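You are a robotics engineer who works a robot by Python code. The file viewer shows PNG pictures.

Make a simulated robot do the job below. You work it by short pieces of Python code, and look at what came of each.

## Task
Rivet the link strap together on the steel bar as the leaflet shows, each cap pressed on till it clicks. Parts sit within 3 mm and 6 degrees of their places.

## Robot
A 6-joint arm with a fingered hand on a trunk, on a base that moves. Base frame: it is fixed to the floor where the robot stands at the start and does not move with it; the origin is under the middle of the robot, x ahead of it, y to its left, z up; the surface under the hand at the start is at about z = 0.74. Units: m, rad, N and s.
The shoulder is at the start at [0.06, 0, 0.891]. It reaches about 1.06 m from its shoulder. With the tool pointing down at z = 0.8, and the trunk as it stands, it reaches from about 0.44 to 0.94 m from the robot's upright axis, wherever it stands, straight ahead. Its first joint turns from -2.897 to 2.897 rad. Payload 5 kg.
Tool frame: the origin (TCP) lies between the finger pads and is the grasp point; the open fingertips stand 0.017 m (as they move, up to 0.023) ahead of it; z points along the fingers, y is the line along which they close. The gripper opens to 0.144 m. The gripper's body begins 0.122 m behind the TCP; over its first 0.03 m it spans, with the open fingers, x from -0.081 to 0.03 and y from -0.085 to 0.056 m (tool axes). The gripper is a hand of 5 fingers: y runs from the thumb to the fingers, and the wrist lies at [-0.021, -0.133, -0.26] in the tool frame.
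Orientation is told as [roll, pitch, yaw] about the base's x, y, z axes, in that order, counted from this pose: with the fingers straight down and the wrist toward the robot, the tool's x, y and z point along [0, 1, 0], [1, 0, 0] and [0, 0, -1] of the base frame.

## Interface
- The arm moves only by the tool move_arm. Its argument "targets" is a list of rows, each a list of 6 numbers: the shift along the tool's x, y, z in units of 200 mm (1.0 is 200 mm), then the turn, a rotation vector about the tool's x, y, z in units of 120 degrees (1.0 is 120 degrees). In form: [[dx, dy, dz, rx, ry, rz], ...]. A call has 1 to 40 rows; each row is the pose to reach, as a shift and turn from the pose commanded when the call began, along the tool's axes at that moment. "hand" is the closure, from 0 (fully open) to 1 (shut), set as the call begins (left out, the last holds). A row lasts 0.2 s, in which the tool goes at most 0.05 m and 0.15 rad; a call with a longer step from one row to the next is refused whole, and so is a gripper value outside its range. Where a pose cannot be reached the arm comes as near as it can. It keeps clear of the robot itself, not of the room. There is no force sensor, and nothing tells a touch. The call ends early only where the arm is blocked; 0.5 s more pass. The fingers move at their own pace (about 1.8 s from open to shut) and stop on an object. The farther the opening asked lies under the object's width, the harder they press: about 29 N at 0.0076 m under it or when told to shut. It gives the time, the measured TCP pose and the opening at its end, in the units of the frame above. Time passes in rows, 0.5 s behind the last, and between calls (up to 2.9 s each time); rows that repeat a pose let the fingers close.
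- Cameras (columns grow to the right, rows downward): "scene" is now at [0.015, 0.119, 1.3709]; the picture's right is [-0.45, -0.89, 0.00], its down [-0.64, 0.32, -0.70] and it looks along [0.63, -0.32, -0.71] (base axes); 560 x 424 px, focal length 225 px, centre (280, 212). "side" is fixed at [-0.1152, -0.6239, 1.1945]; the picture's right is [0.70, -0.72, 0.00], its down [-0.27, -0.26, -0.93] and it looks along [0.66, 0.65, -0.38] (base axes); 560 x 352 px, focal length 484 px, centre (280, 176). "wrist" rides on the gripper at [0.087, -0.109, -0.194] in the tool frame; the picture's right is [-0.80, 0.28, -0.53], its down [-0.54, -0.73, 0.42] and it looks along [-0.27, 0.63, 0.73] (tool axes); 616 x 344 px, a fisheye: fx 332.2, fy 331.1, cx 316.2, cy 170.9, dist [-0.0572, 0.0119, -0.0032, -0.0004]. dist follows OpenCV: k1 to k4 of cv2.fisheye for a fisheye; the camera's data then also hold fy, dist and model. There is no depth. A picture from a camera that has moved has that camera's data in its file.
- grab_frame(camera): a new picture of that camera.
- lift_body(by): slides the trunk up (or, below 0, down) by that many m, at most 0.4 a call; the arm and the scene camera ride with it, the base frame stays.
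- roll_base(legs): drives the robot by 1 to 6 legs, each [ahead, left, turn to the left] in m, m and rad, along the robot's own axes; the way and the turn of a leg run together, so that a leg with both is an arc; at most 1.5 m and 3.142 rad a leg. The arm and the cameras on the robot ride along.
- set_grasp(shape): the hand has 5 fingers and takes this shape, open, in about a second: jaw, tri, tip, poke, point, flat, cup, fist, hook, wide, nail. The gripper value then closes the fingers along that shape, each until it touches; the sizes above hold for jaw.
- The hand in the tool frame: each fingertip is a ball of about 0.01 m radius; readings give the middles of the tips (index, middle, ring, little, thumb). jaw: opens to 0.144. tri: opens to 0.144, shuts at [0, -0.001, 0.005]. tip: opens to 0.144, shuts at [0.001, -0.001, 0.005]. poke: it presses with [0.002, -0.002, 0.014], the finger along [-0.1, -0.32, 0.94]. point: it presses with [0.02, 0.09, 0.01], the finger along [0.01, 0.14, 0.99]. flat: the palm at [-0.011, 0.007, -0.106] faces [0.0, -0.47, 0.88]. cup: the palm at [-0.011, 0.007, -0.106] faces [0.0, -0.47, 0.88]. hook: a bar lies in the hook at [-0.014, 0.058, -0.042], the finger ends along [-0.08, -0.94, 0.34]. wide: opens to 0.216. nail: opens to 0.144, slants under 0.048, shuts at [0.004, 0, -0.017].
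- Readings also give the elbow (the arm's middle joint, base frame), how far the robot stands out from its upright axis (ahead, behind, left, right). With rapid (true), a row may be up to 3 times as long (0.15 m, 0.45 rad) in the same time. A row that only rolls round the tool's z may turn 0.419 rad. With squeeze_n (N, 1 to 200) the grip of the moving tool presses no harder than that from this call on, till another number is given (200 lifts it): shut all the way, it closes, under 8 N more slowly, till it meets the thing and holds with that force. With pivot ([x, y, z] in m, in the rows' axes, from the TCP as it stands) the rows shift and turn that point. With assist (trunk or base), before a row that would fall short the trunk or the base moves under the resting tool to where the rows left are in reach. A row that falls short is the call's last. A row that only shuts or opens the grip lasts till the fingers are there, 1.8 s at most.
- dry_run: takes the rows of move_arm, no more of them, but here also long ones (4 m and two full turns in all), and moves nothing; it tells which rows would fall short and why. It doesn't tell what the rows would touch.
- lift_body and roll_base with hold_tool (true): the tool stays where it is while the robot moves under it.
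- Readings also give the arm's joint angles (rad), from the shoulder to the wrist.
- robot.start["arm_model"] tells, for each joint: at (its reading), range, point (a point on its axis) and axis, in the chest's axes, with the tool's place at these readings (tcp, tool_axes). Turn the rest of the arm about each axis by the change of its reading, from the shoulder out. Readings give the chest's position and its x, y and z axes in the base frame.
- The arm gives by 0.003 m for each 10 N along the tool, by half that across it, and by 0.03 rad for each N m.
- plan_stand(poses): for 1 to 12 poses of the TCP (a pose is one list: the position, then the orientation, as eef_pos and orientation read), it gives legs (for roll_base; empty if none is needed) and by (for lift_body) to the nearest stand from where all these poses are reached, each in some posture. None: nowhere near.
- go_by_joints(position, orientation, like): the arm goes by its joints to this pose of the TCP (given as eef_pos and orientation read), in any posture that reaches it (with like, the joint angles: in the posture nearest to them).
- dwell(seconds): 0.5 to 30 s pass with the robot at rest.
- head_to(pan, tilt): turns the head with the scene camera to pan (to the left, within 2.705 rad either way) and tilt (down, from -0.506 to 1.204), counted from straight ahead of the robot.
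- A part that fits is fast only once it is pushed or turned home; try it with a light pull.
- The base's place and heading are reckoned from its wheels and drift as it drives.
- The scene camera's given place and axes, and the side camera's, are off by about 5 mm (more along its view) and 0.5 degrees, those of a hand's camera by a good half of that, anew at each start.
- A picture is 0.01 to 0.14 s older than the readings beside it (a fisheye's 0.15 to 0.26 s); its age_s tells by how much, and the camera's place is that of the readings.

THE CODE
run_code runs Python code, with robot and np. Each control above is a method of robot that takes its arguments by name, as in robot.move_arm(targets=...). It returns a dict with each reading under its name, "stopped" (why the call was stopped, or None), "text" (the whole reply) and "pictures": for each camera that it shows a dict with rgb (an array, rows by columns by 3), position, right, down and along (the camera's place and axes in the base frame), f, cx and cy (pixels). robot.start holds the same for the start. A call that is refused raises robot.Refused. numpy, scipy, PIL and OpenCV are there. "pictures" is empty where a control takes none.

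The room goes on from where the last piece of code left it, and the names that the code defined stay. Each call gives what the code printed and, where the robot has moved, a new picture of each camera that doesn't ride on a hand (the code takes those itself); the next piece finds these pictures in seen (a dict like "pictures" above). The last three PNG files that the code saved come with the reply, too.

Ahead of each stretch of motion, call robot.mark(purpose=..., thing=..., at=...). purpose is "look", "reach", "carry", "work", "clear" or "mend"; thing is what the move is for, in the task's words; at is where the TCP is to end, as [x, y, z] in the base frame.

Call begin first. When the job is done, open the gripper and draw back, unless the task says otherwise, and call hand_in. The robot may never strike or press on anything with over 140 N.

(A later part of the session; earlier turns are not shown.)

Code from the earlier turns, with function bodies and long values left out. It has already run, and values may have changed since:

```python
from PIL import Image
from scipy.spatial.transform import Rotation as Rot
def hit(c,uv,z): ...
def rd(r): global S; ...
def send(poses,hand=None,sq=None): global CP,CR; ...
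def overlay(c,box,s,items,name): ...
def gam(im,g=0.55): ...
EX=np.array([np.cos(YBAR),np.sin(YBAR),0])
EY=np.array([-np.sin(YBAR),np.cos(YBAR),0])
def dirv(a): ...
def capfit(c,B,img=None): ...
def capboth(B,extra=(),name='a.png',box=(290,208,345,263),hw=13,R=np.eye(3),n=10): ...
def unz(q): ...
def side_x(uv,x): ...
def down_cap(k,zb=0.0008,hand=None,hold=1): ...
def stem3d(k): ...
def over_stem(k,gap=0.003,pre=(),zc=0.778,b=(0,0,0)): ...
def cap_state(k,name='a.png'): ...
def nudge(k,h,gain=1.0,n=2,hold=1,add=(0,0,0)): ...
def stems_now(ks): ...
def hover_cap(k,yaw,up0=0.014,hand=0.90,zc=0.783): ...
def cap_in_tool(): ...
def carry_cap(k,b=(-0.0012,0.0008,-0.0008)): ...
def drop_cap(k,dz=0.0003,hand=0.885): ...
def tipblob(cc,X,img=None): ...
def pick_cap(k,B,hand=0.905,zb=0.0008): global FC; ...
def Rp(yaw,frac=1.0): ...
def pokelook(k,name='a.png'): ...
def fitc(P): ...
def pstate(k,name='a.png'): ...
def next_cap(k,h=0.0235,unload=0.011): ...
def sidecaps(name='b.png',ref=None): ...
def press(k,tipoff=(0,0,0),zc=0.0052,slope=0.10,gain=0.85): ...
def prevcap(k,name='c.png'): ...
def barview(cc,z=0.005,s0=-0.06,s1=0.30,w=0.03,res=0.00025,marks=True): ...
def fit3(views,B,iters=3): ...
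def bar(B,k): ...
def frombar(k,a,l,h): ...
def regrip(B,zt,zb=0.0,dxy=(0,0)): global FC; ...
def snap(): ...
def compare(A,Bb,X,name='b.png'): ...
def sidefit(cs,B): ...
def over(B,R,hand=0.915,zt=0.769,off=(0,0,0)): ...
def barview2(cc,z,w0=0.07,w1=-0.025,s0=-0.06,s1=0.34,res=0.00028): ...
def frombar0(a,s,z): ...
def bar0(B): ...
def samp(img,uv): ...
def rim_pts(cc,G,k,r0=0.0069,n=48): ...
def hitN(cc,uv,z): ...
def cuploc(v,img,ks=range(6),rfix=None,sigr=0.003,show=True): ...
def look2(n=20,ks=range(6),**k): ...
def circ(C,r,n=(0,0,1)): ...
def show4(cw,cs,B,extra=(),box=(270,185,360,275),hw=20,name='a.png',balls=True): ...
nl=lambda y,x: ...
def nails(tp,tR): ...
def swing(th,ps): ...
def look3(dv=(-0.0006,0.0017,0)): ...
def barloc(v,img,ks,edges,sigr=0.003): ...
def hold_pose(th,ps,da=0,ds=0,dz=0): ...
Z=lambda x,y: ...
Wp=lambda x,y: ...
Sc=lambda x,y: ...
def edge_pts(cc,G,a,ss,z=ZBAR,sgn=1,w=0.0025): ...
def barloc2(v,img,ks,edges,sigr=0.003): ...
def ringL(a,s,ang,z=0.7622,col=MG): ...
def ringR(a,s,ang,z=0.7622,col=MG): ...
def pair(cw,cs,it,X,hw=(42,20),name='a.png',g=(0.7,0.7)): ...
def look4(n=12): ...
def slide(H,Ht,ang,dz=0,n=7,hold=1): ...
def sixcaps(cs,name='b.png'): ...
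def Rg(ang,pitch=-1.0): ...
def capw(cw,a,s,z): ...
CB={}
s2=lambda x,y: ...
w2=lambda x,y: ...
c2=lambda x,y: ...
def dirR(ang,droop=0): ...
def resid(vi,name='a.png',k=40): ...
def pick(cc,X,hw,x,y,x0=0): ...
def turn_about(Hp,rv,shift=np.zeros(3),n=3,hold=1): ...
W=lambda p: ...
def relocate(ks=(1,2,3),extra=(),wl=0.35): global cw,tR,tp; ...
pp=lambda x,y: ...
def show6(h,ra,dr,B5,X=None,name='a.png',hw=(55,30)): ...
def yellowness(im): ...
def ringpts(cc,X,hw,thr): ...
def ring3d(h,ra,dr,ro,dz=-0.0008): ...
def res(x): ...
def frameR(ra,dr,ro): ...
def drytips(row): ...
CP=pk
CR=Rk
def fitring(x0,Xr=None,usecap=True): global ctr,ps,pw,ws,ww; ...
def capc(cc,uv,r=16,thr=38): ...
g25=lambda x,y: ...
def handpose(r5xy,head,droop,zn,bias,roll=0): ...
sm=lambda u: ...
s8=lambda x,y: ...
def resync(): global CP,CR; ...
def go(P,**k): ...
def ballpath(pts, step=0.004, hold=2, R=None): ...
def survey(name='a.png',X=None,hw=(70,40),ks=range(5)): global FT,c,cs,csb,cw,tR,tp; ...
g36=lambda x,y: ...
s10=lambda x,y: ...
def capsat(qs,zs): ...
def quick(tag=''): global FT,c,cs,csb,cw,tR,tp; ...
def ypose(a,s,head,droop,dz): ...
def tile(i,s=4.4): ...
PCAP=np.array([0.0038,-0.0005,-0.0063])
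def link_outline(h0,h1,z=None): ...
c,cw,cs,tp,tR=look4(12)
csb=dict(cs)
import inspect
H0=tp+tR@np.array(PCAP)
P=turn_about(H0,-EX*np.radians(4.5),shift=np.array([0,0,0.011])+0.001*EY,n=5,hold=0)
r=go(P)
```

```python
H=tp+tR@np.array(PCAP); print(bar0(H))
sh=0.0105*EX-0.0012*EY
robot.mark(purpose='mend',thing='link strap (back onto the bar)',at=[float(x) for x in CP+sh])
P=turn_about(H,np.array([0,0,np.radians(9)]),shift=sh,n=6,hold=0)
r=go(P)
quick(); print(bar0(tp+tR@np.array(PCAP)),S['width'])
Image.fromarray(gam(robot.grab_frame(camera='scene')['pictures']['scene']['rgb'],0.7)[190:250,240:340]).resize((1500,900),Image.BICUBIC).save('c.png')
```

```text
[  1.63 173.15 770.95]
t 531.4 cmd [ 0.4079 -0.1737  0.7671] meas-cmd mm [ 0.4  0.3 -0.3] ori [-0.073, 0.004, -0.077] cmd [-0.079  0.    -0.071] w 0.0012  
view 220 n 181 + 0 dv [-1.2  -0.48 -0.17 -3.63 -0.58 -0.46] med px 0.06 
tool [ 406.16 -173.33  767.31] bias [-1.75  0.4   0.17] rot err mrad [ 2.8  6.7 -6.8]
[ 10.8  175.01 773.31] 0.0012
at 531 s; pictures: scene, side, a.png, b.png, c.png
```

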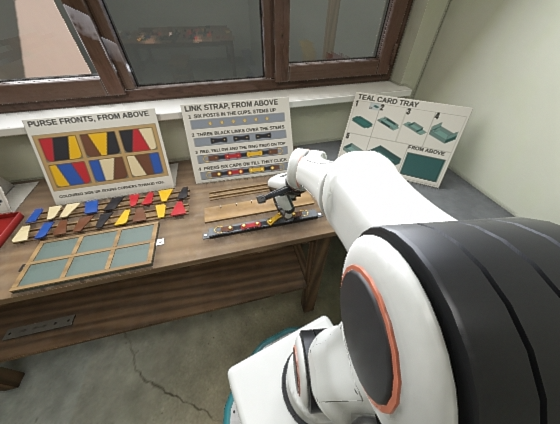

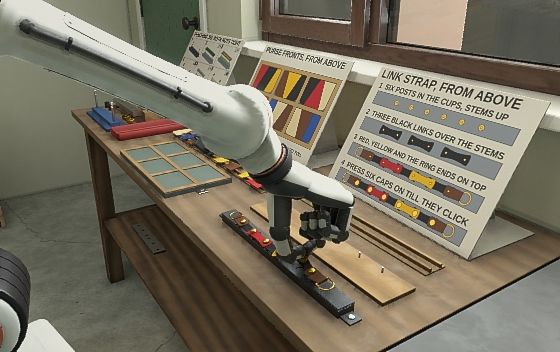

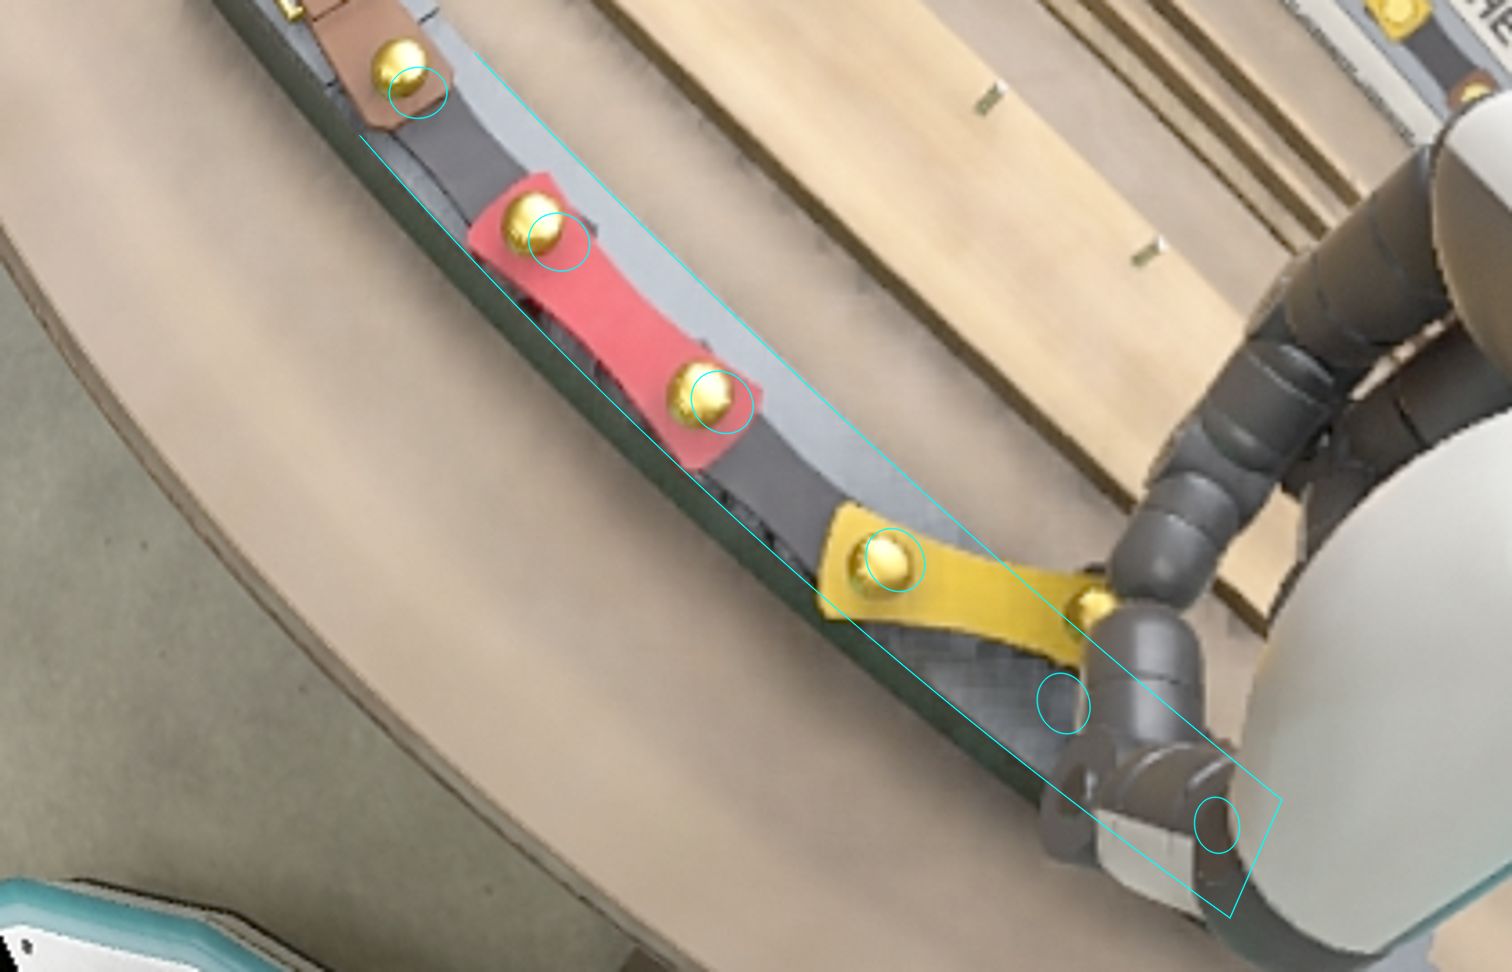

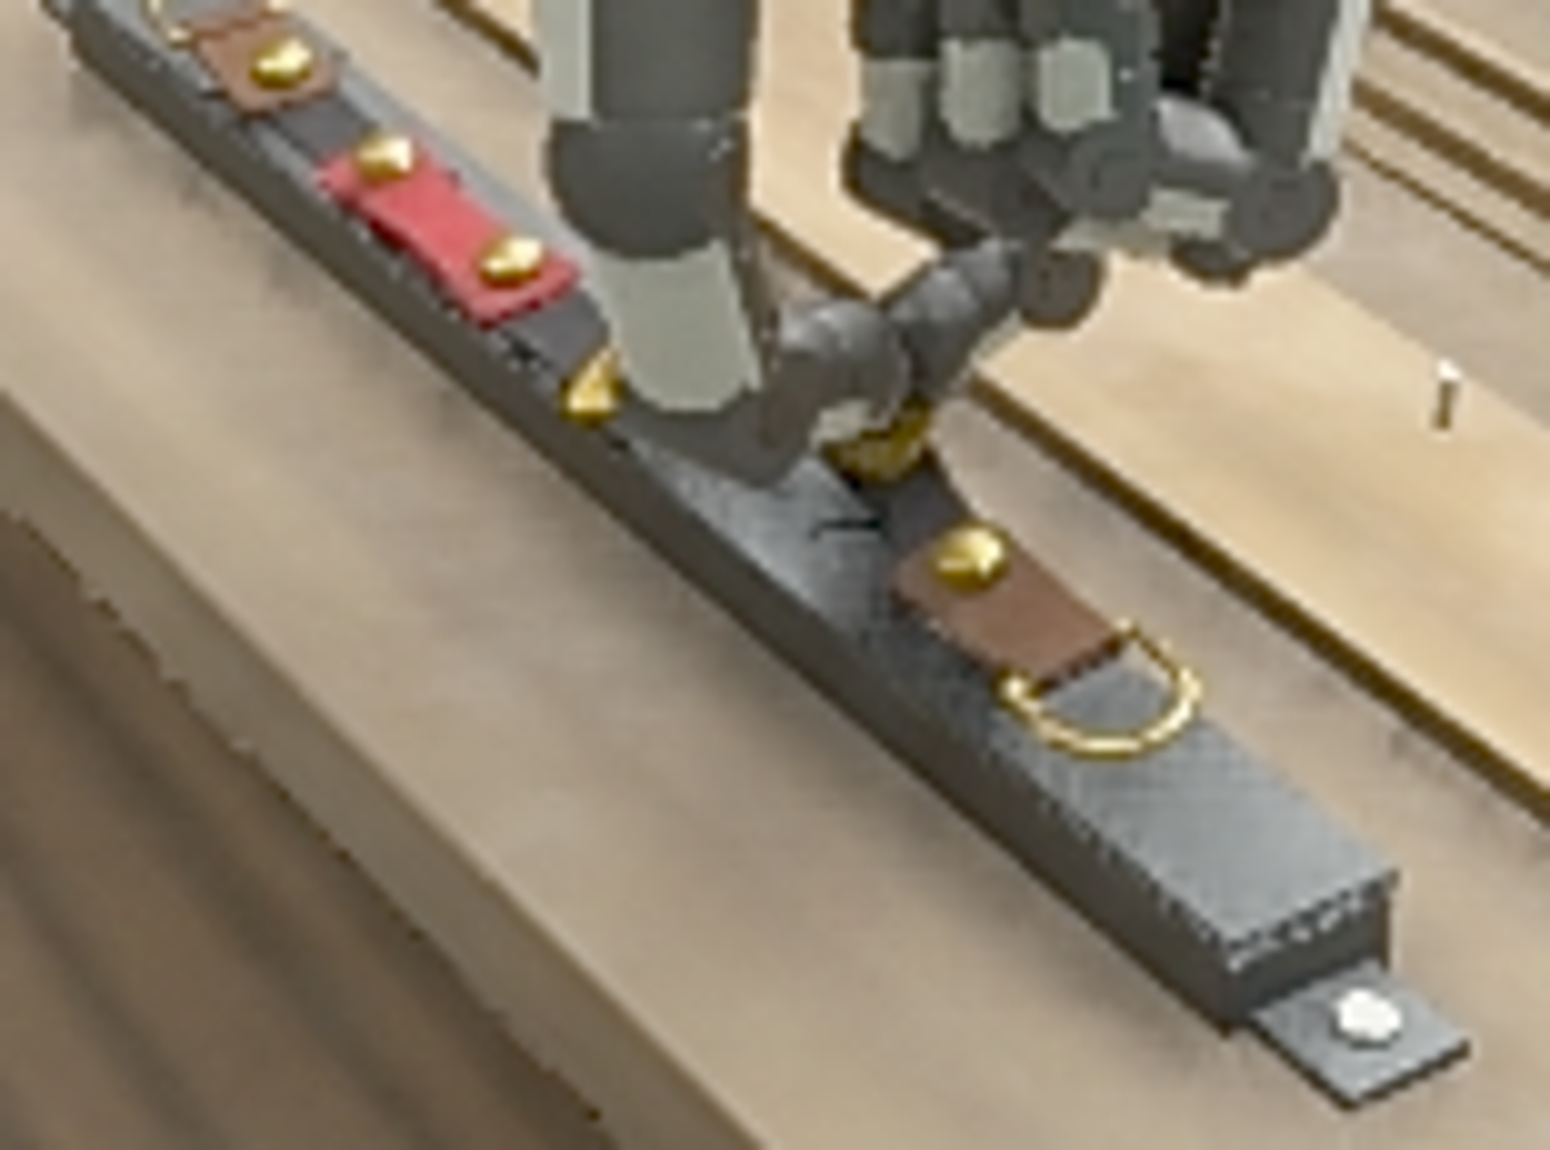

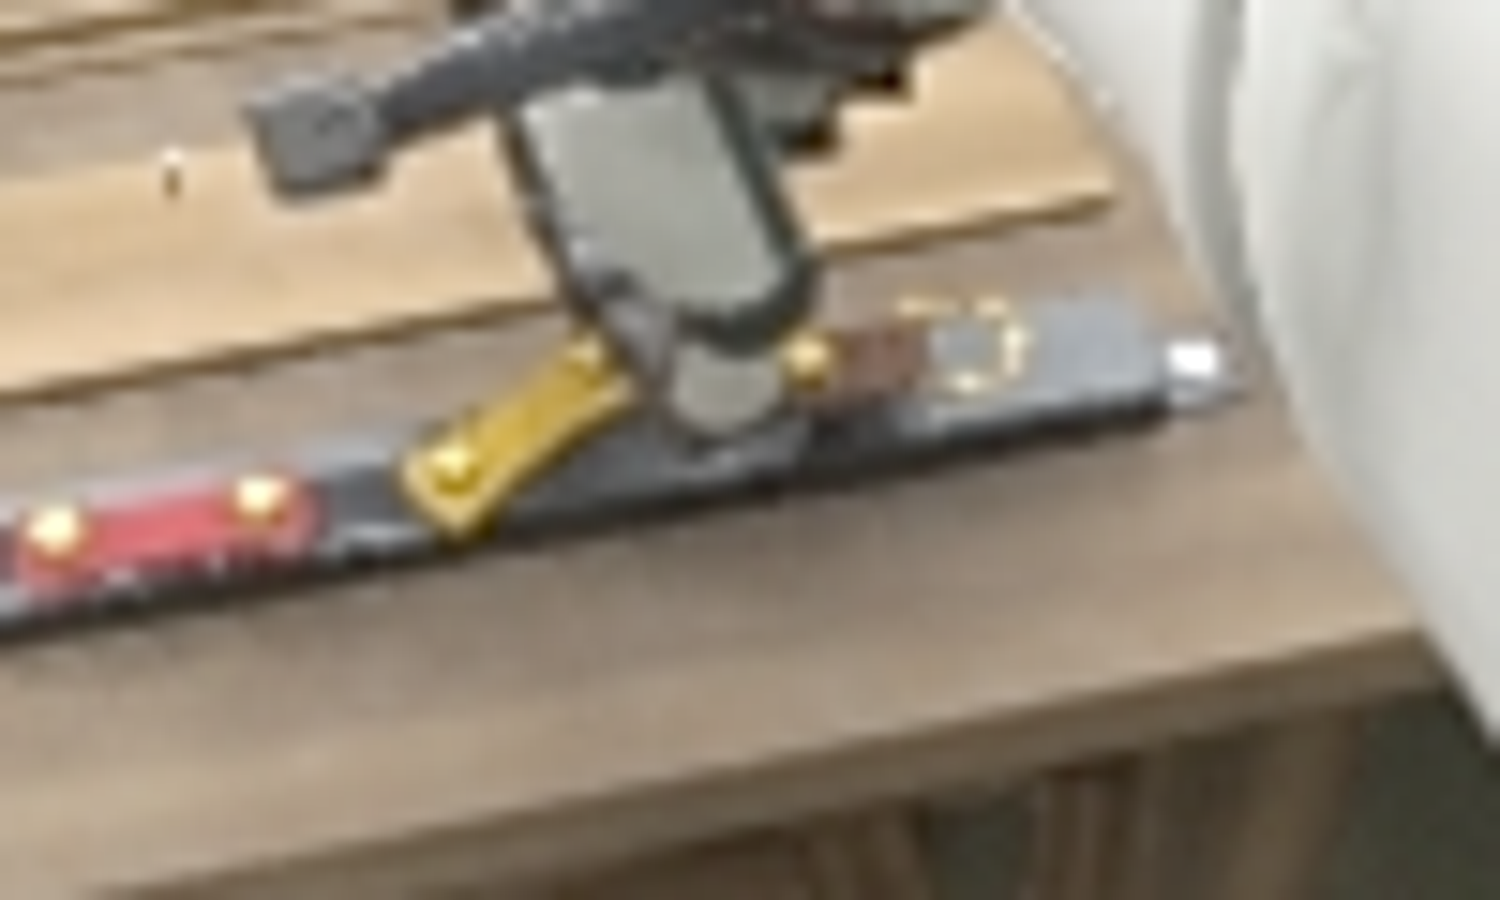

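```python
H=tp+tR@np.array(PCAP); print(bar0(H))
sh=-0.002*EX+0.0005*EY+np.array([0,0,-0.0098])
robot.mark(purpose='mend',thing='link strap (back onto the bar)',at=[float(x) for x in CP+sh])
ax=Rot.from_rotvec([0,0,np.radians(9)]).apply(EX)
P=turn_about(H,ax*np.radians(3.5),shift=sh,n=5,hold=1)
r=go(P)
quick(); print(bar0(tp+tR@np.array(PCAP)),S['width'])
Image.fromarray(gam(robot.grab_frame(camera='scene')['pictures']['scene']['rgb'],0.7)[190:250,240:340]).resize((1500,900),Image.BICUBIC).save('c.png')
```

```text
[ 10.8  175.01 773.31]
t 532.7 cmd [ 0.4061 -0.1724  0.7571] meas-cmd mm [1.  0.7 1.3] ori [-0.018, 0.001, -0.076] cmd [-0.017  0.    -0.071] w 0.0016  
view 221 n 180 + 0 dv [-0.22 -0.01 -0.83 -2.07  1.49 -0.69] med px 0.06 
tool [ 406.02 -172.05  758.9 ] bias [-0.08  0.36  1.81] rot err mrad [-3.4  2.2 -5.2]
[ 10.39 174.14 765.12] 0.0016
at 533 s; pictures: scene, side, a.png, b.png, c.png
```

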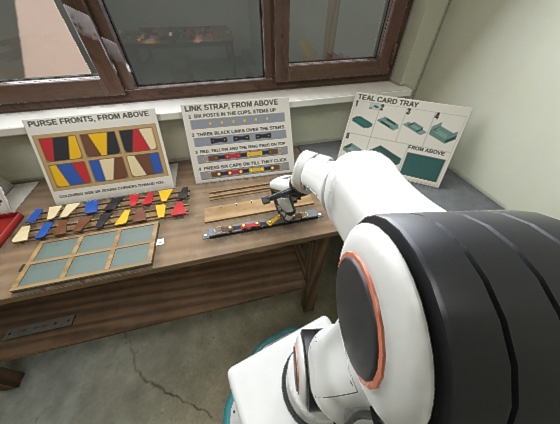

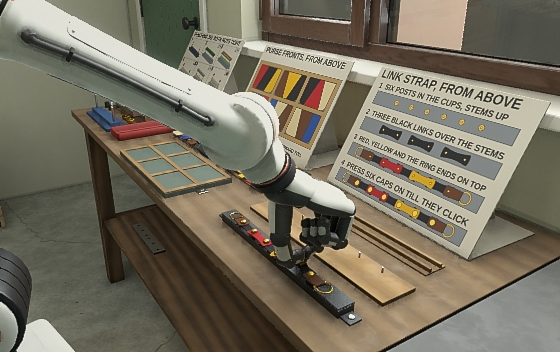

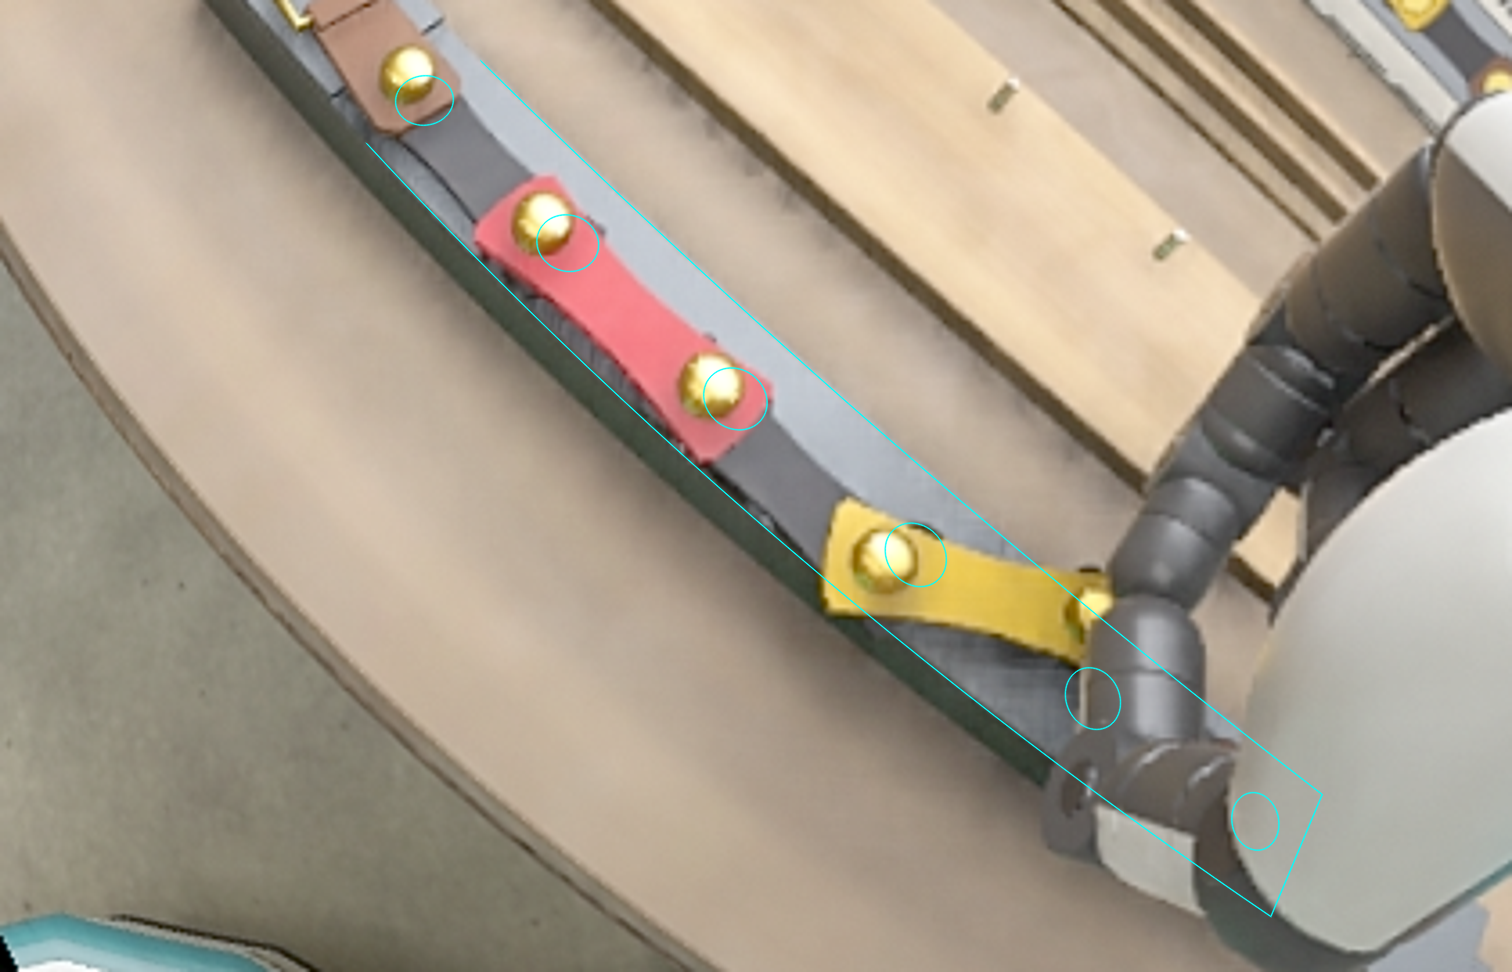

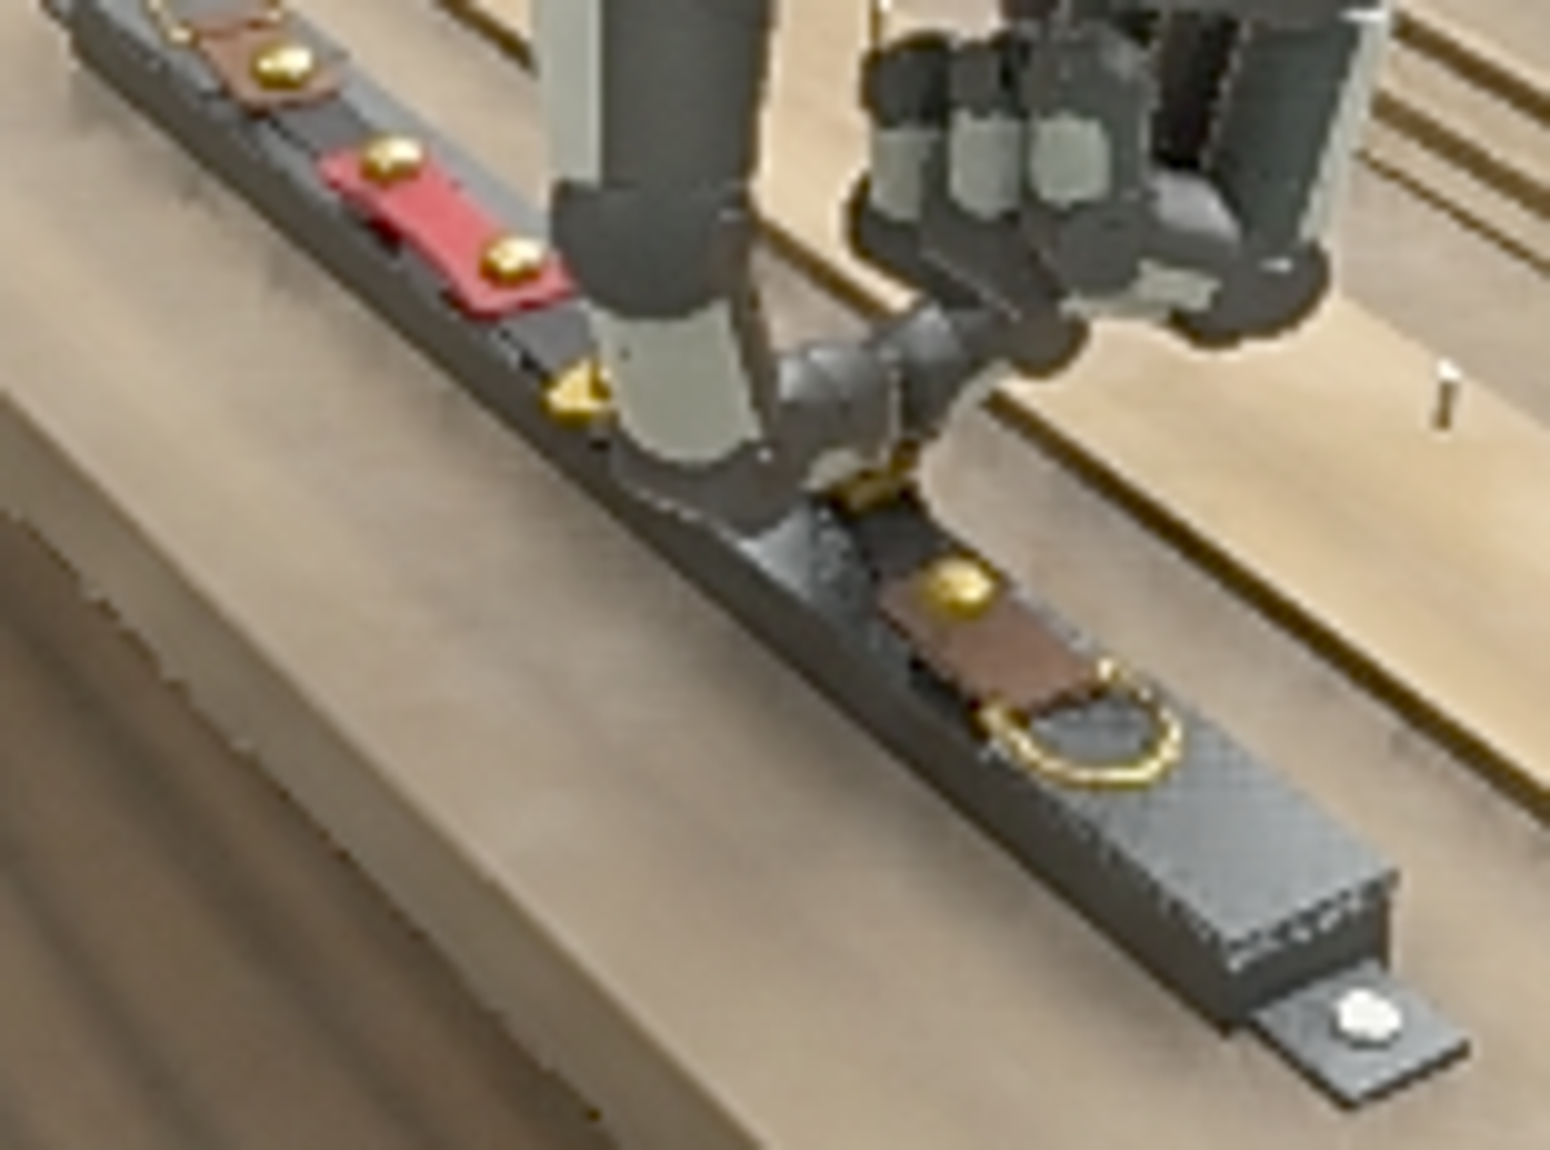

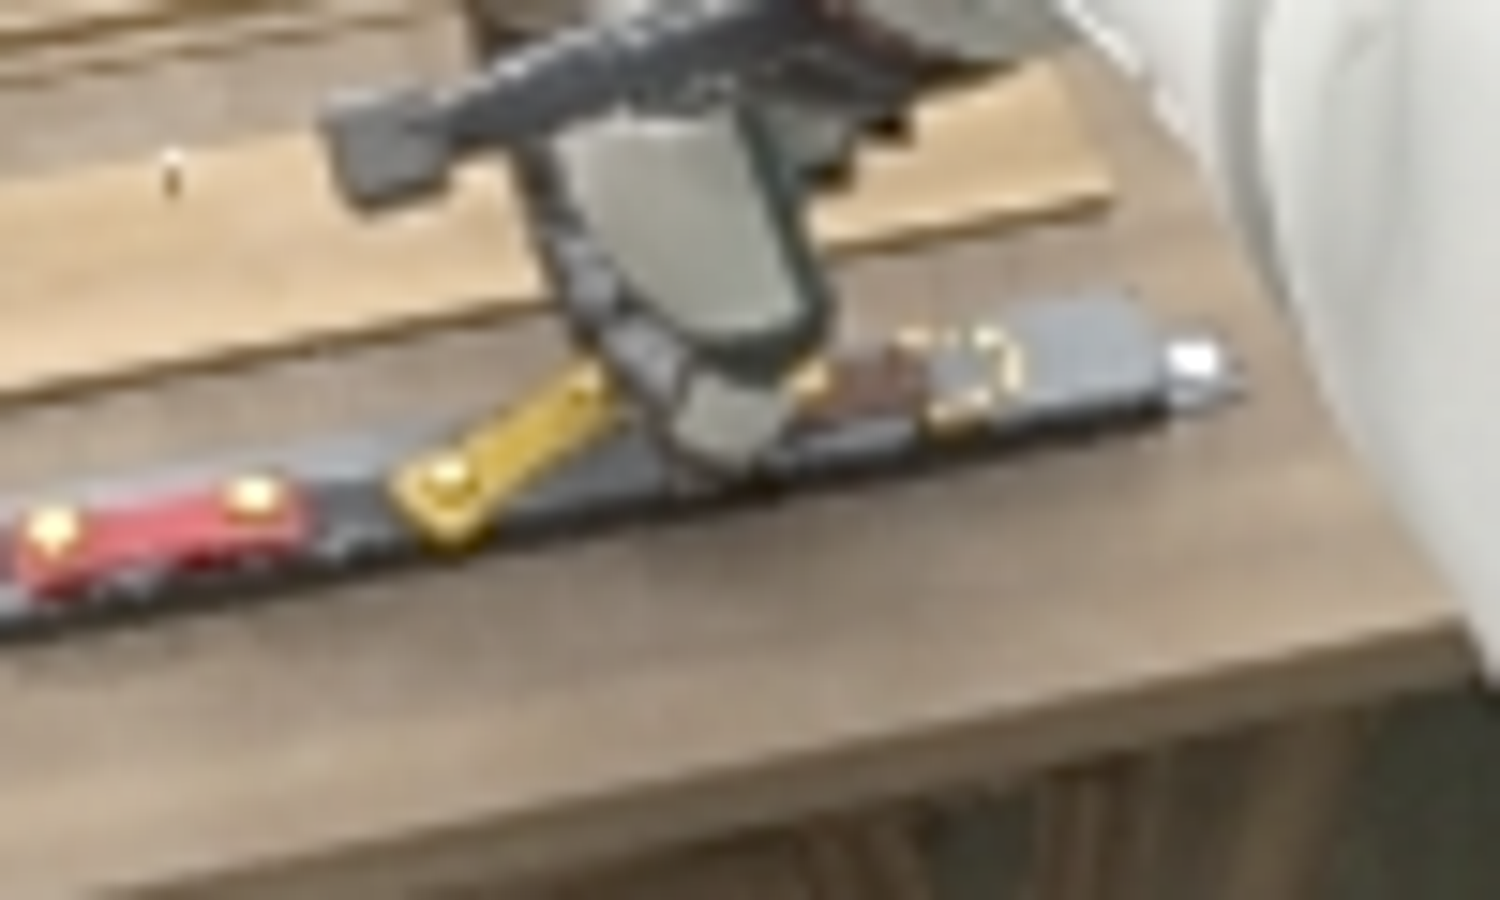

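```python
survey()
capsat([(408,72),(542,223),(710,385),(885,560)],[0.7627,0.7627,0.7627,0.7627])
for z in (0.7627,0.764,0.7655): 
    B=hit(cw,g36(1093,608),z+0.002)-[0,0,0.002]
    for i in range(3): B,n,e=capfit(cw,B)
    print('cap5',bar0(B),n,e,'in tool',np.round(tR.T@(B-tp)*1000,1),'d45',np.linalg.norm((B-CB[3])[:2]))
for z in (0.7627,0.7645,0.7665):
    print('cap6',z,bar0(hit(csb,s10(958,588),z+0.0015)))
print(S['fingertips'][0],S['fingertips'][4],S['width'])
cg=dict(cw); cg['rgb']=gam(cw['rgb'],0.6); overlay(cg,(270,190,360,270),16,[],'c.png')
```

```text
view 222 n 180 + 0 dv [-0.75 -0.08 -0.72 -0.06 -0.25 -0.73] med px 0.05 
tool [ 405.8  -171.68  758.96] bias [-0.3   0.73  1.87] rot err mrad [-1.1  0.4 -5.4]
[ 0.0057  0.0086 -0.0163] ball [ 18.77 170.41 775.15]
1 [ -3.82  -2.56 762.7 ] 40 0.24
2 [ -5.78  41.32 762.7 ] 40 0.25
3 [ -6.3   85.47 762.7 ] 40 0.49
4 [-10.36 129.55 762.7 ] 40 0.49
cap5 [  9.   168.64 762.7 ] 20 0.41 in tool [ 9.2 -0.8 -3.9] d45 0.04362670447045956
cap5 [  8.15 168.3  764.  ] 21 0.46 in tool [ 9.6 -1.6 -5.2] d45 0.042945535013162464
cap5 [  7.3  167.69 765.5 ] 21 0.5 in tool [10.3 -2.3 -6.7] d45 0.042033051042355316
cap6 0.7627 [ -0.25 211.53 764.2 ]
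cap6 0.7645 [ -1.89 213.69 766.  ]
cap6 0.7665 [ -3.71 216.09 768.  ]
[0.0057, 0.0086, -0.0163] [0.0039, -0.0088, -0.0188] 0.0016
at 533 s; pictures: a.png, b.png, c.png
```

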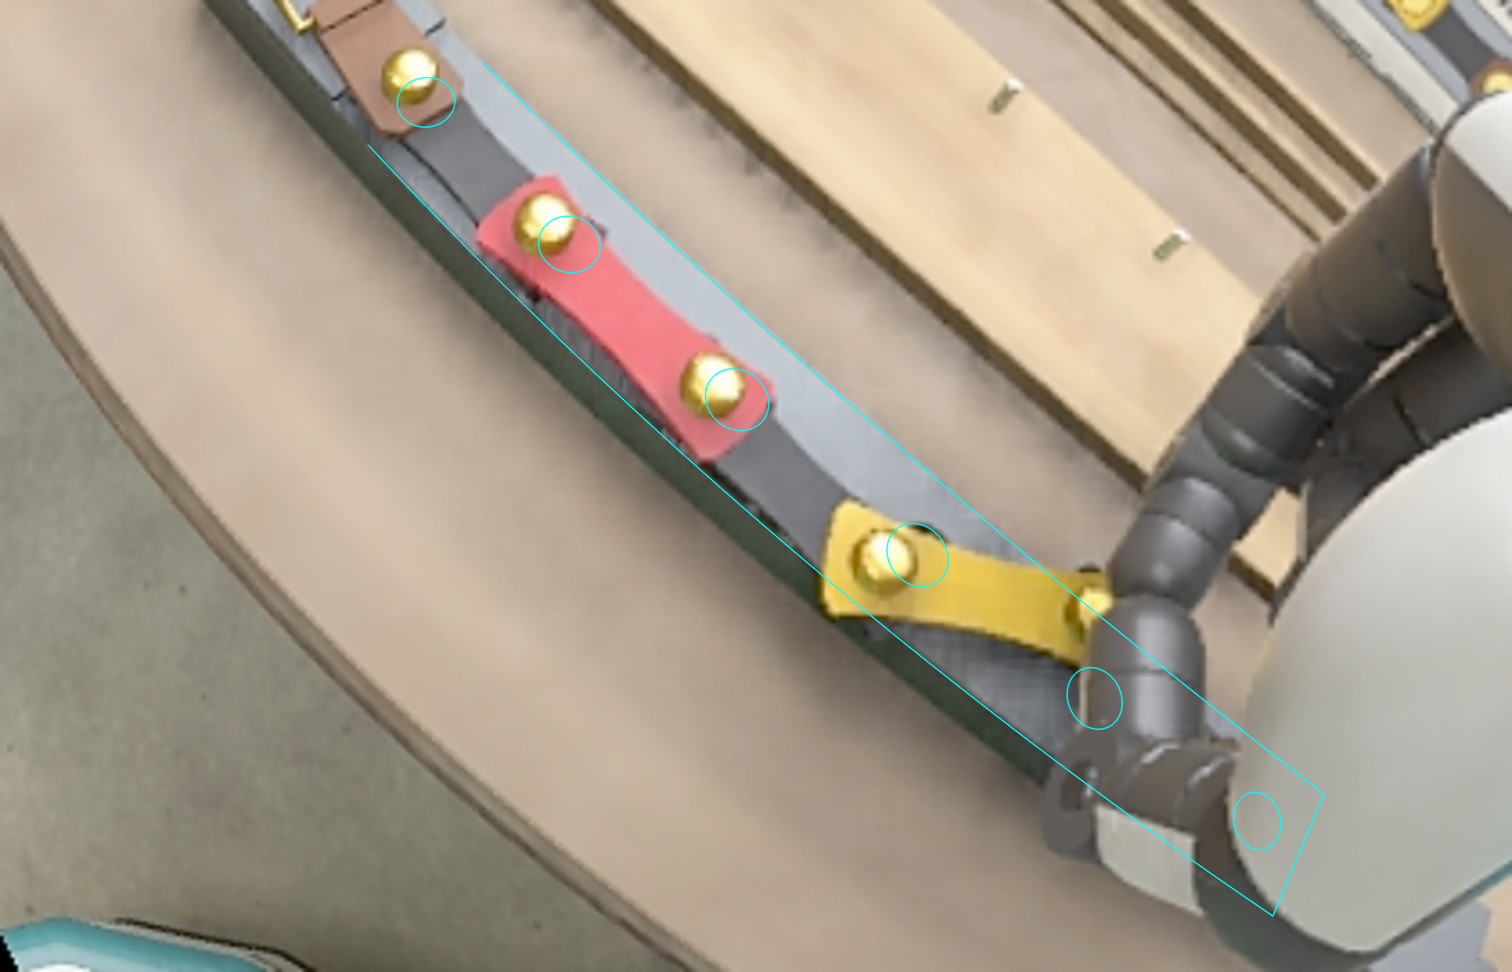

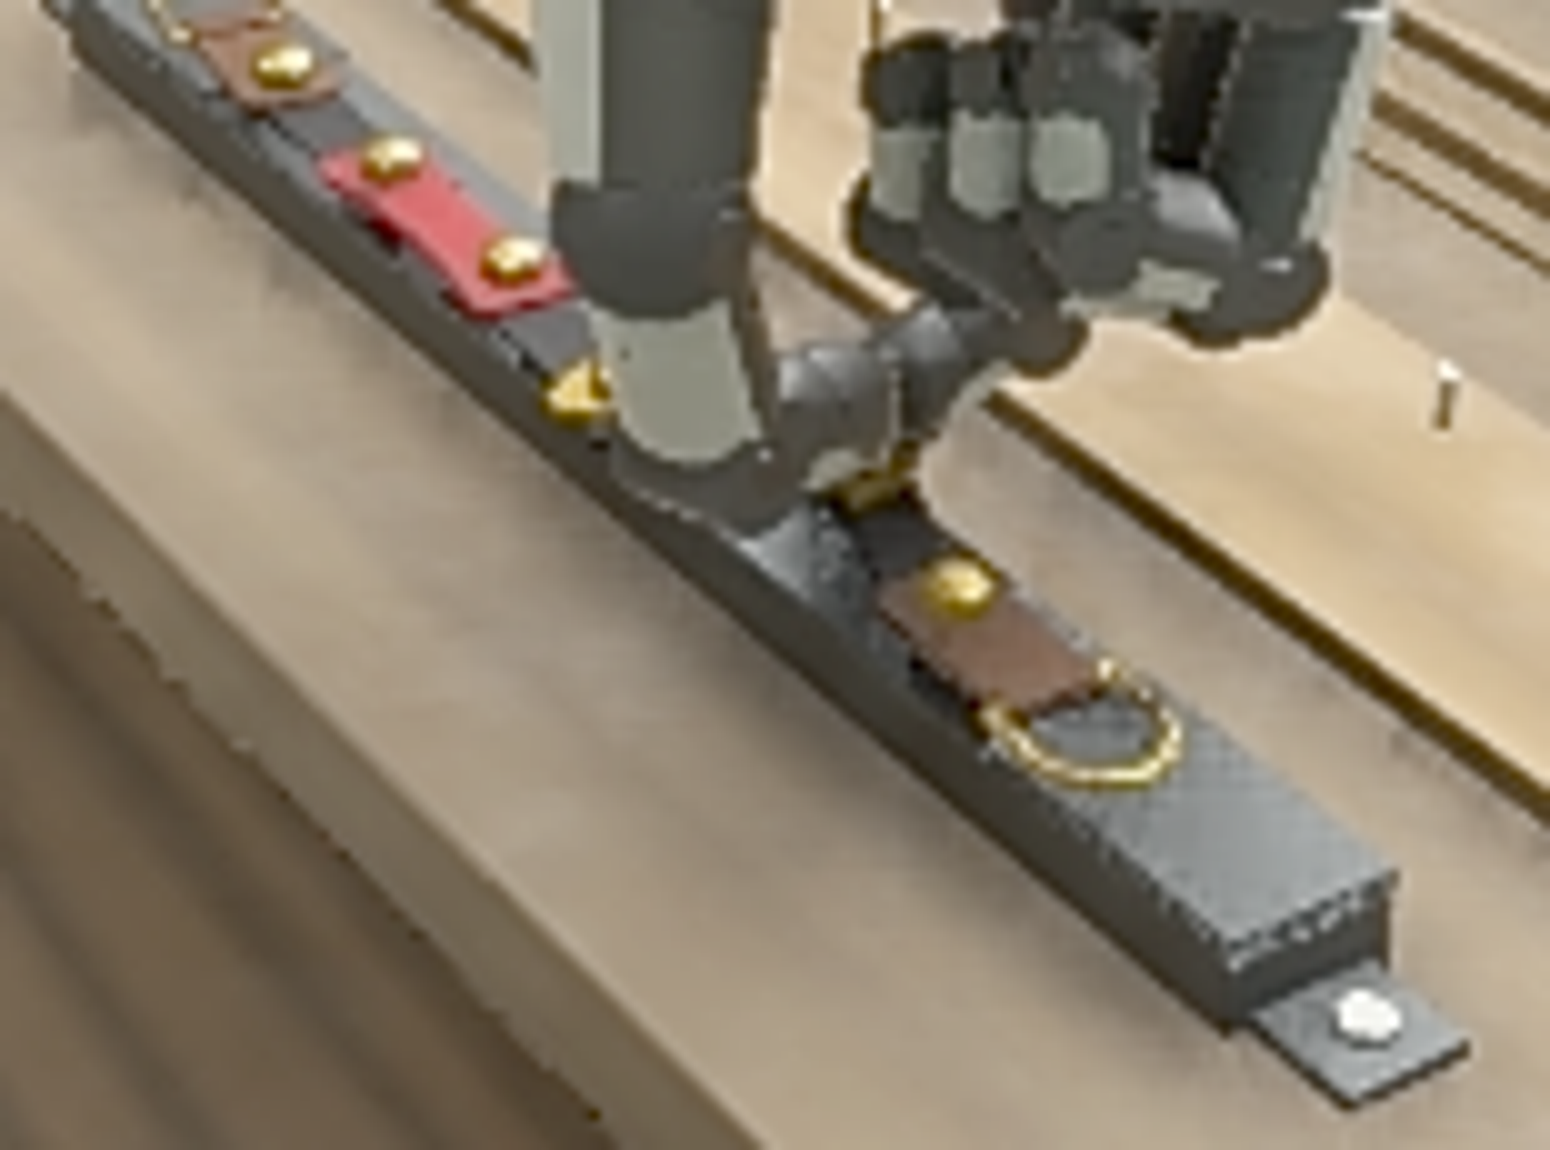

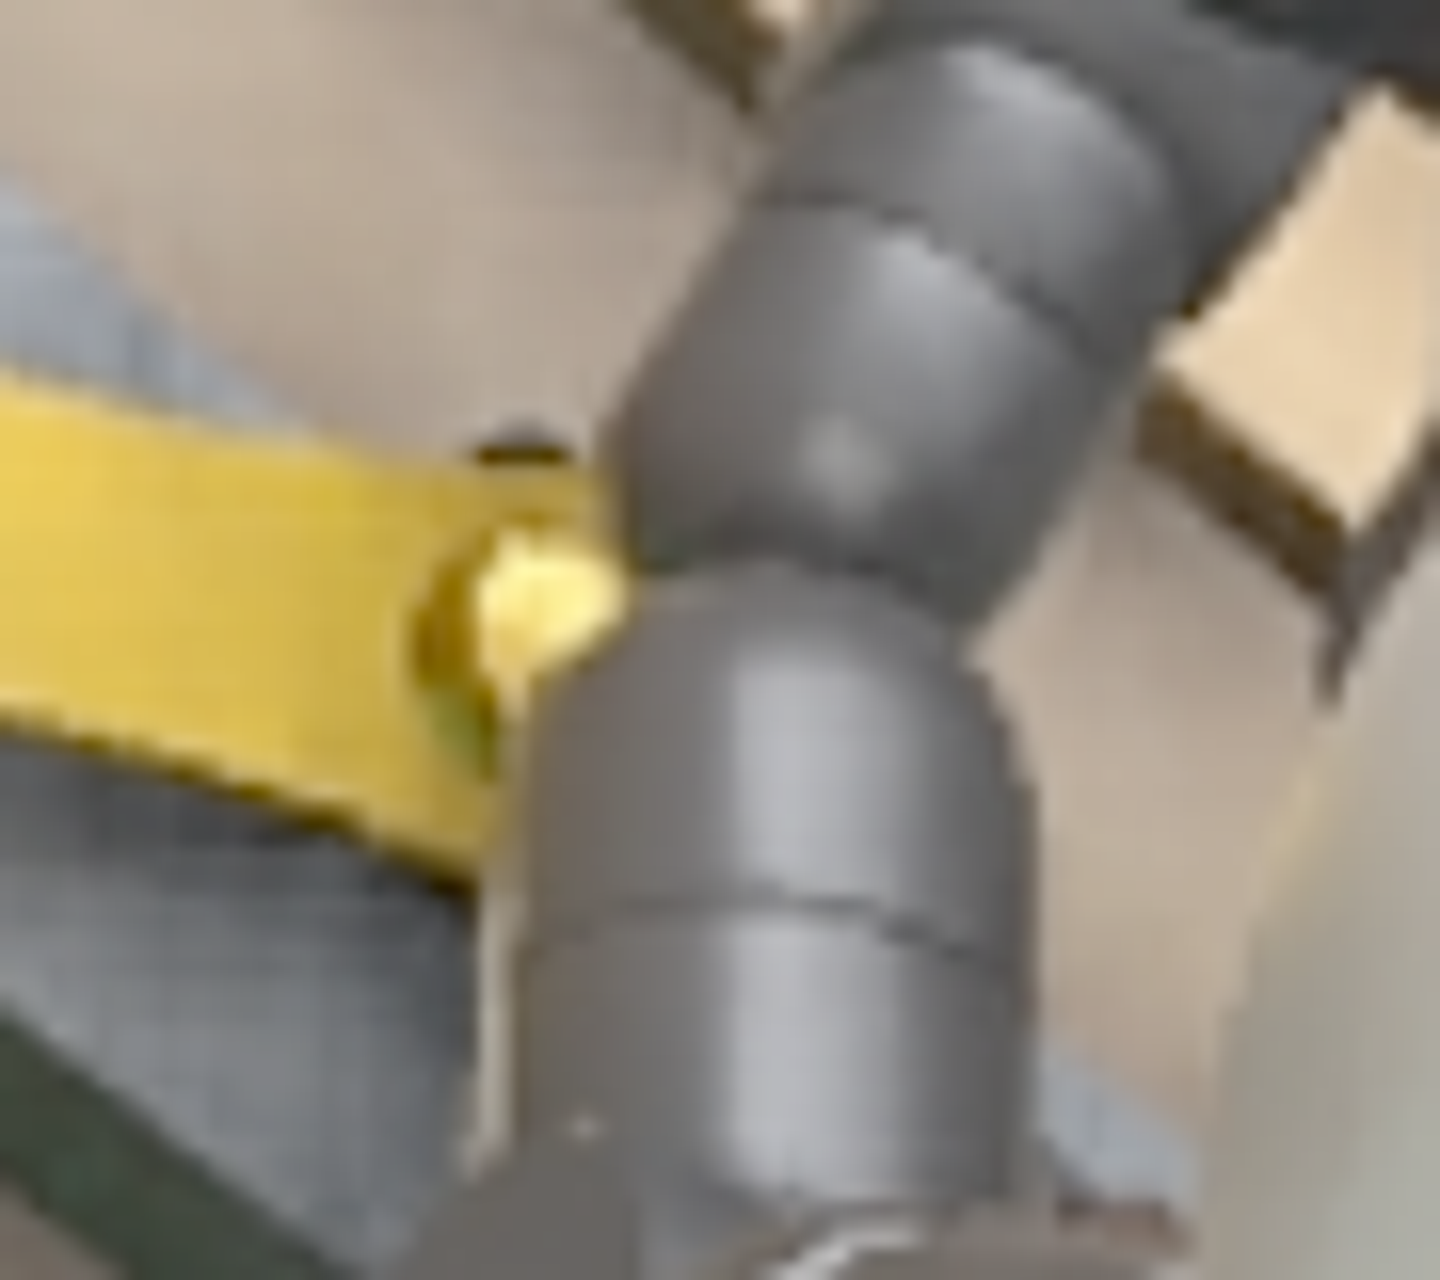

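```python
H=tp+tR@np.array(PCAP)
sh=-0.004*EX-0.0055*EY+np.array([0,0,-0.0005])
robot.mark(purpose='mend',thing='link strap (post 5 toward its cup)',at=[float(x) for x in CP+sh])
P=turn_about(H,np.zeros(3),shift=sh,n=5,hold=1)
r=go(P)
quick(); print(bar0(tp+tR@np.array(PCAP)),S['width'])
Image.fromarray(gam(robot.grab_frame(camera='scene')['pictures']['scene']['rgb'],0.7)[190:250,240:340]).resize((1500,900),Image.BICUBIC).save('c.png')
```

```text
t 534.3 cmd [ 0.401  -0.1769  0.7566] meas-cmd mm [0.9 0.6 2. ] ori [-0.018, -0.001, -0.076] cmd [-0.017  0.    -0.071] w 0.0015  
view 223 n 178 + 0 dv [ 0.72  0.77  0.33  0.33 -0.68  0.69] med px 0.06 
tool [ 400.88 -175.43  758.71] bias [-0.08  1.43  2.12] rot err mrad [-0.2 -0.5 -6. ]
[  6.14 178.62 764.94] 0.0015
at 534 s; pictures: scene, side, a.png, b.png, c.png
```

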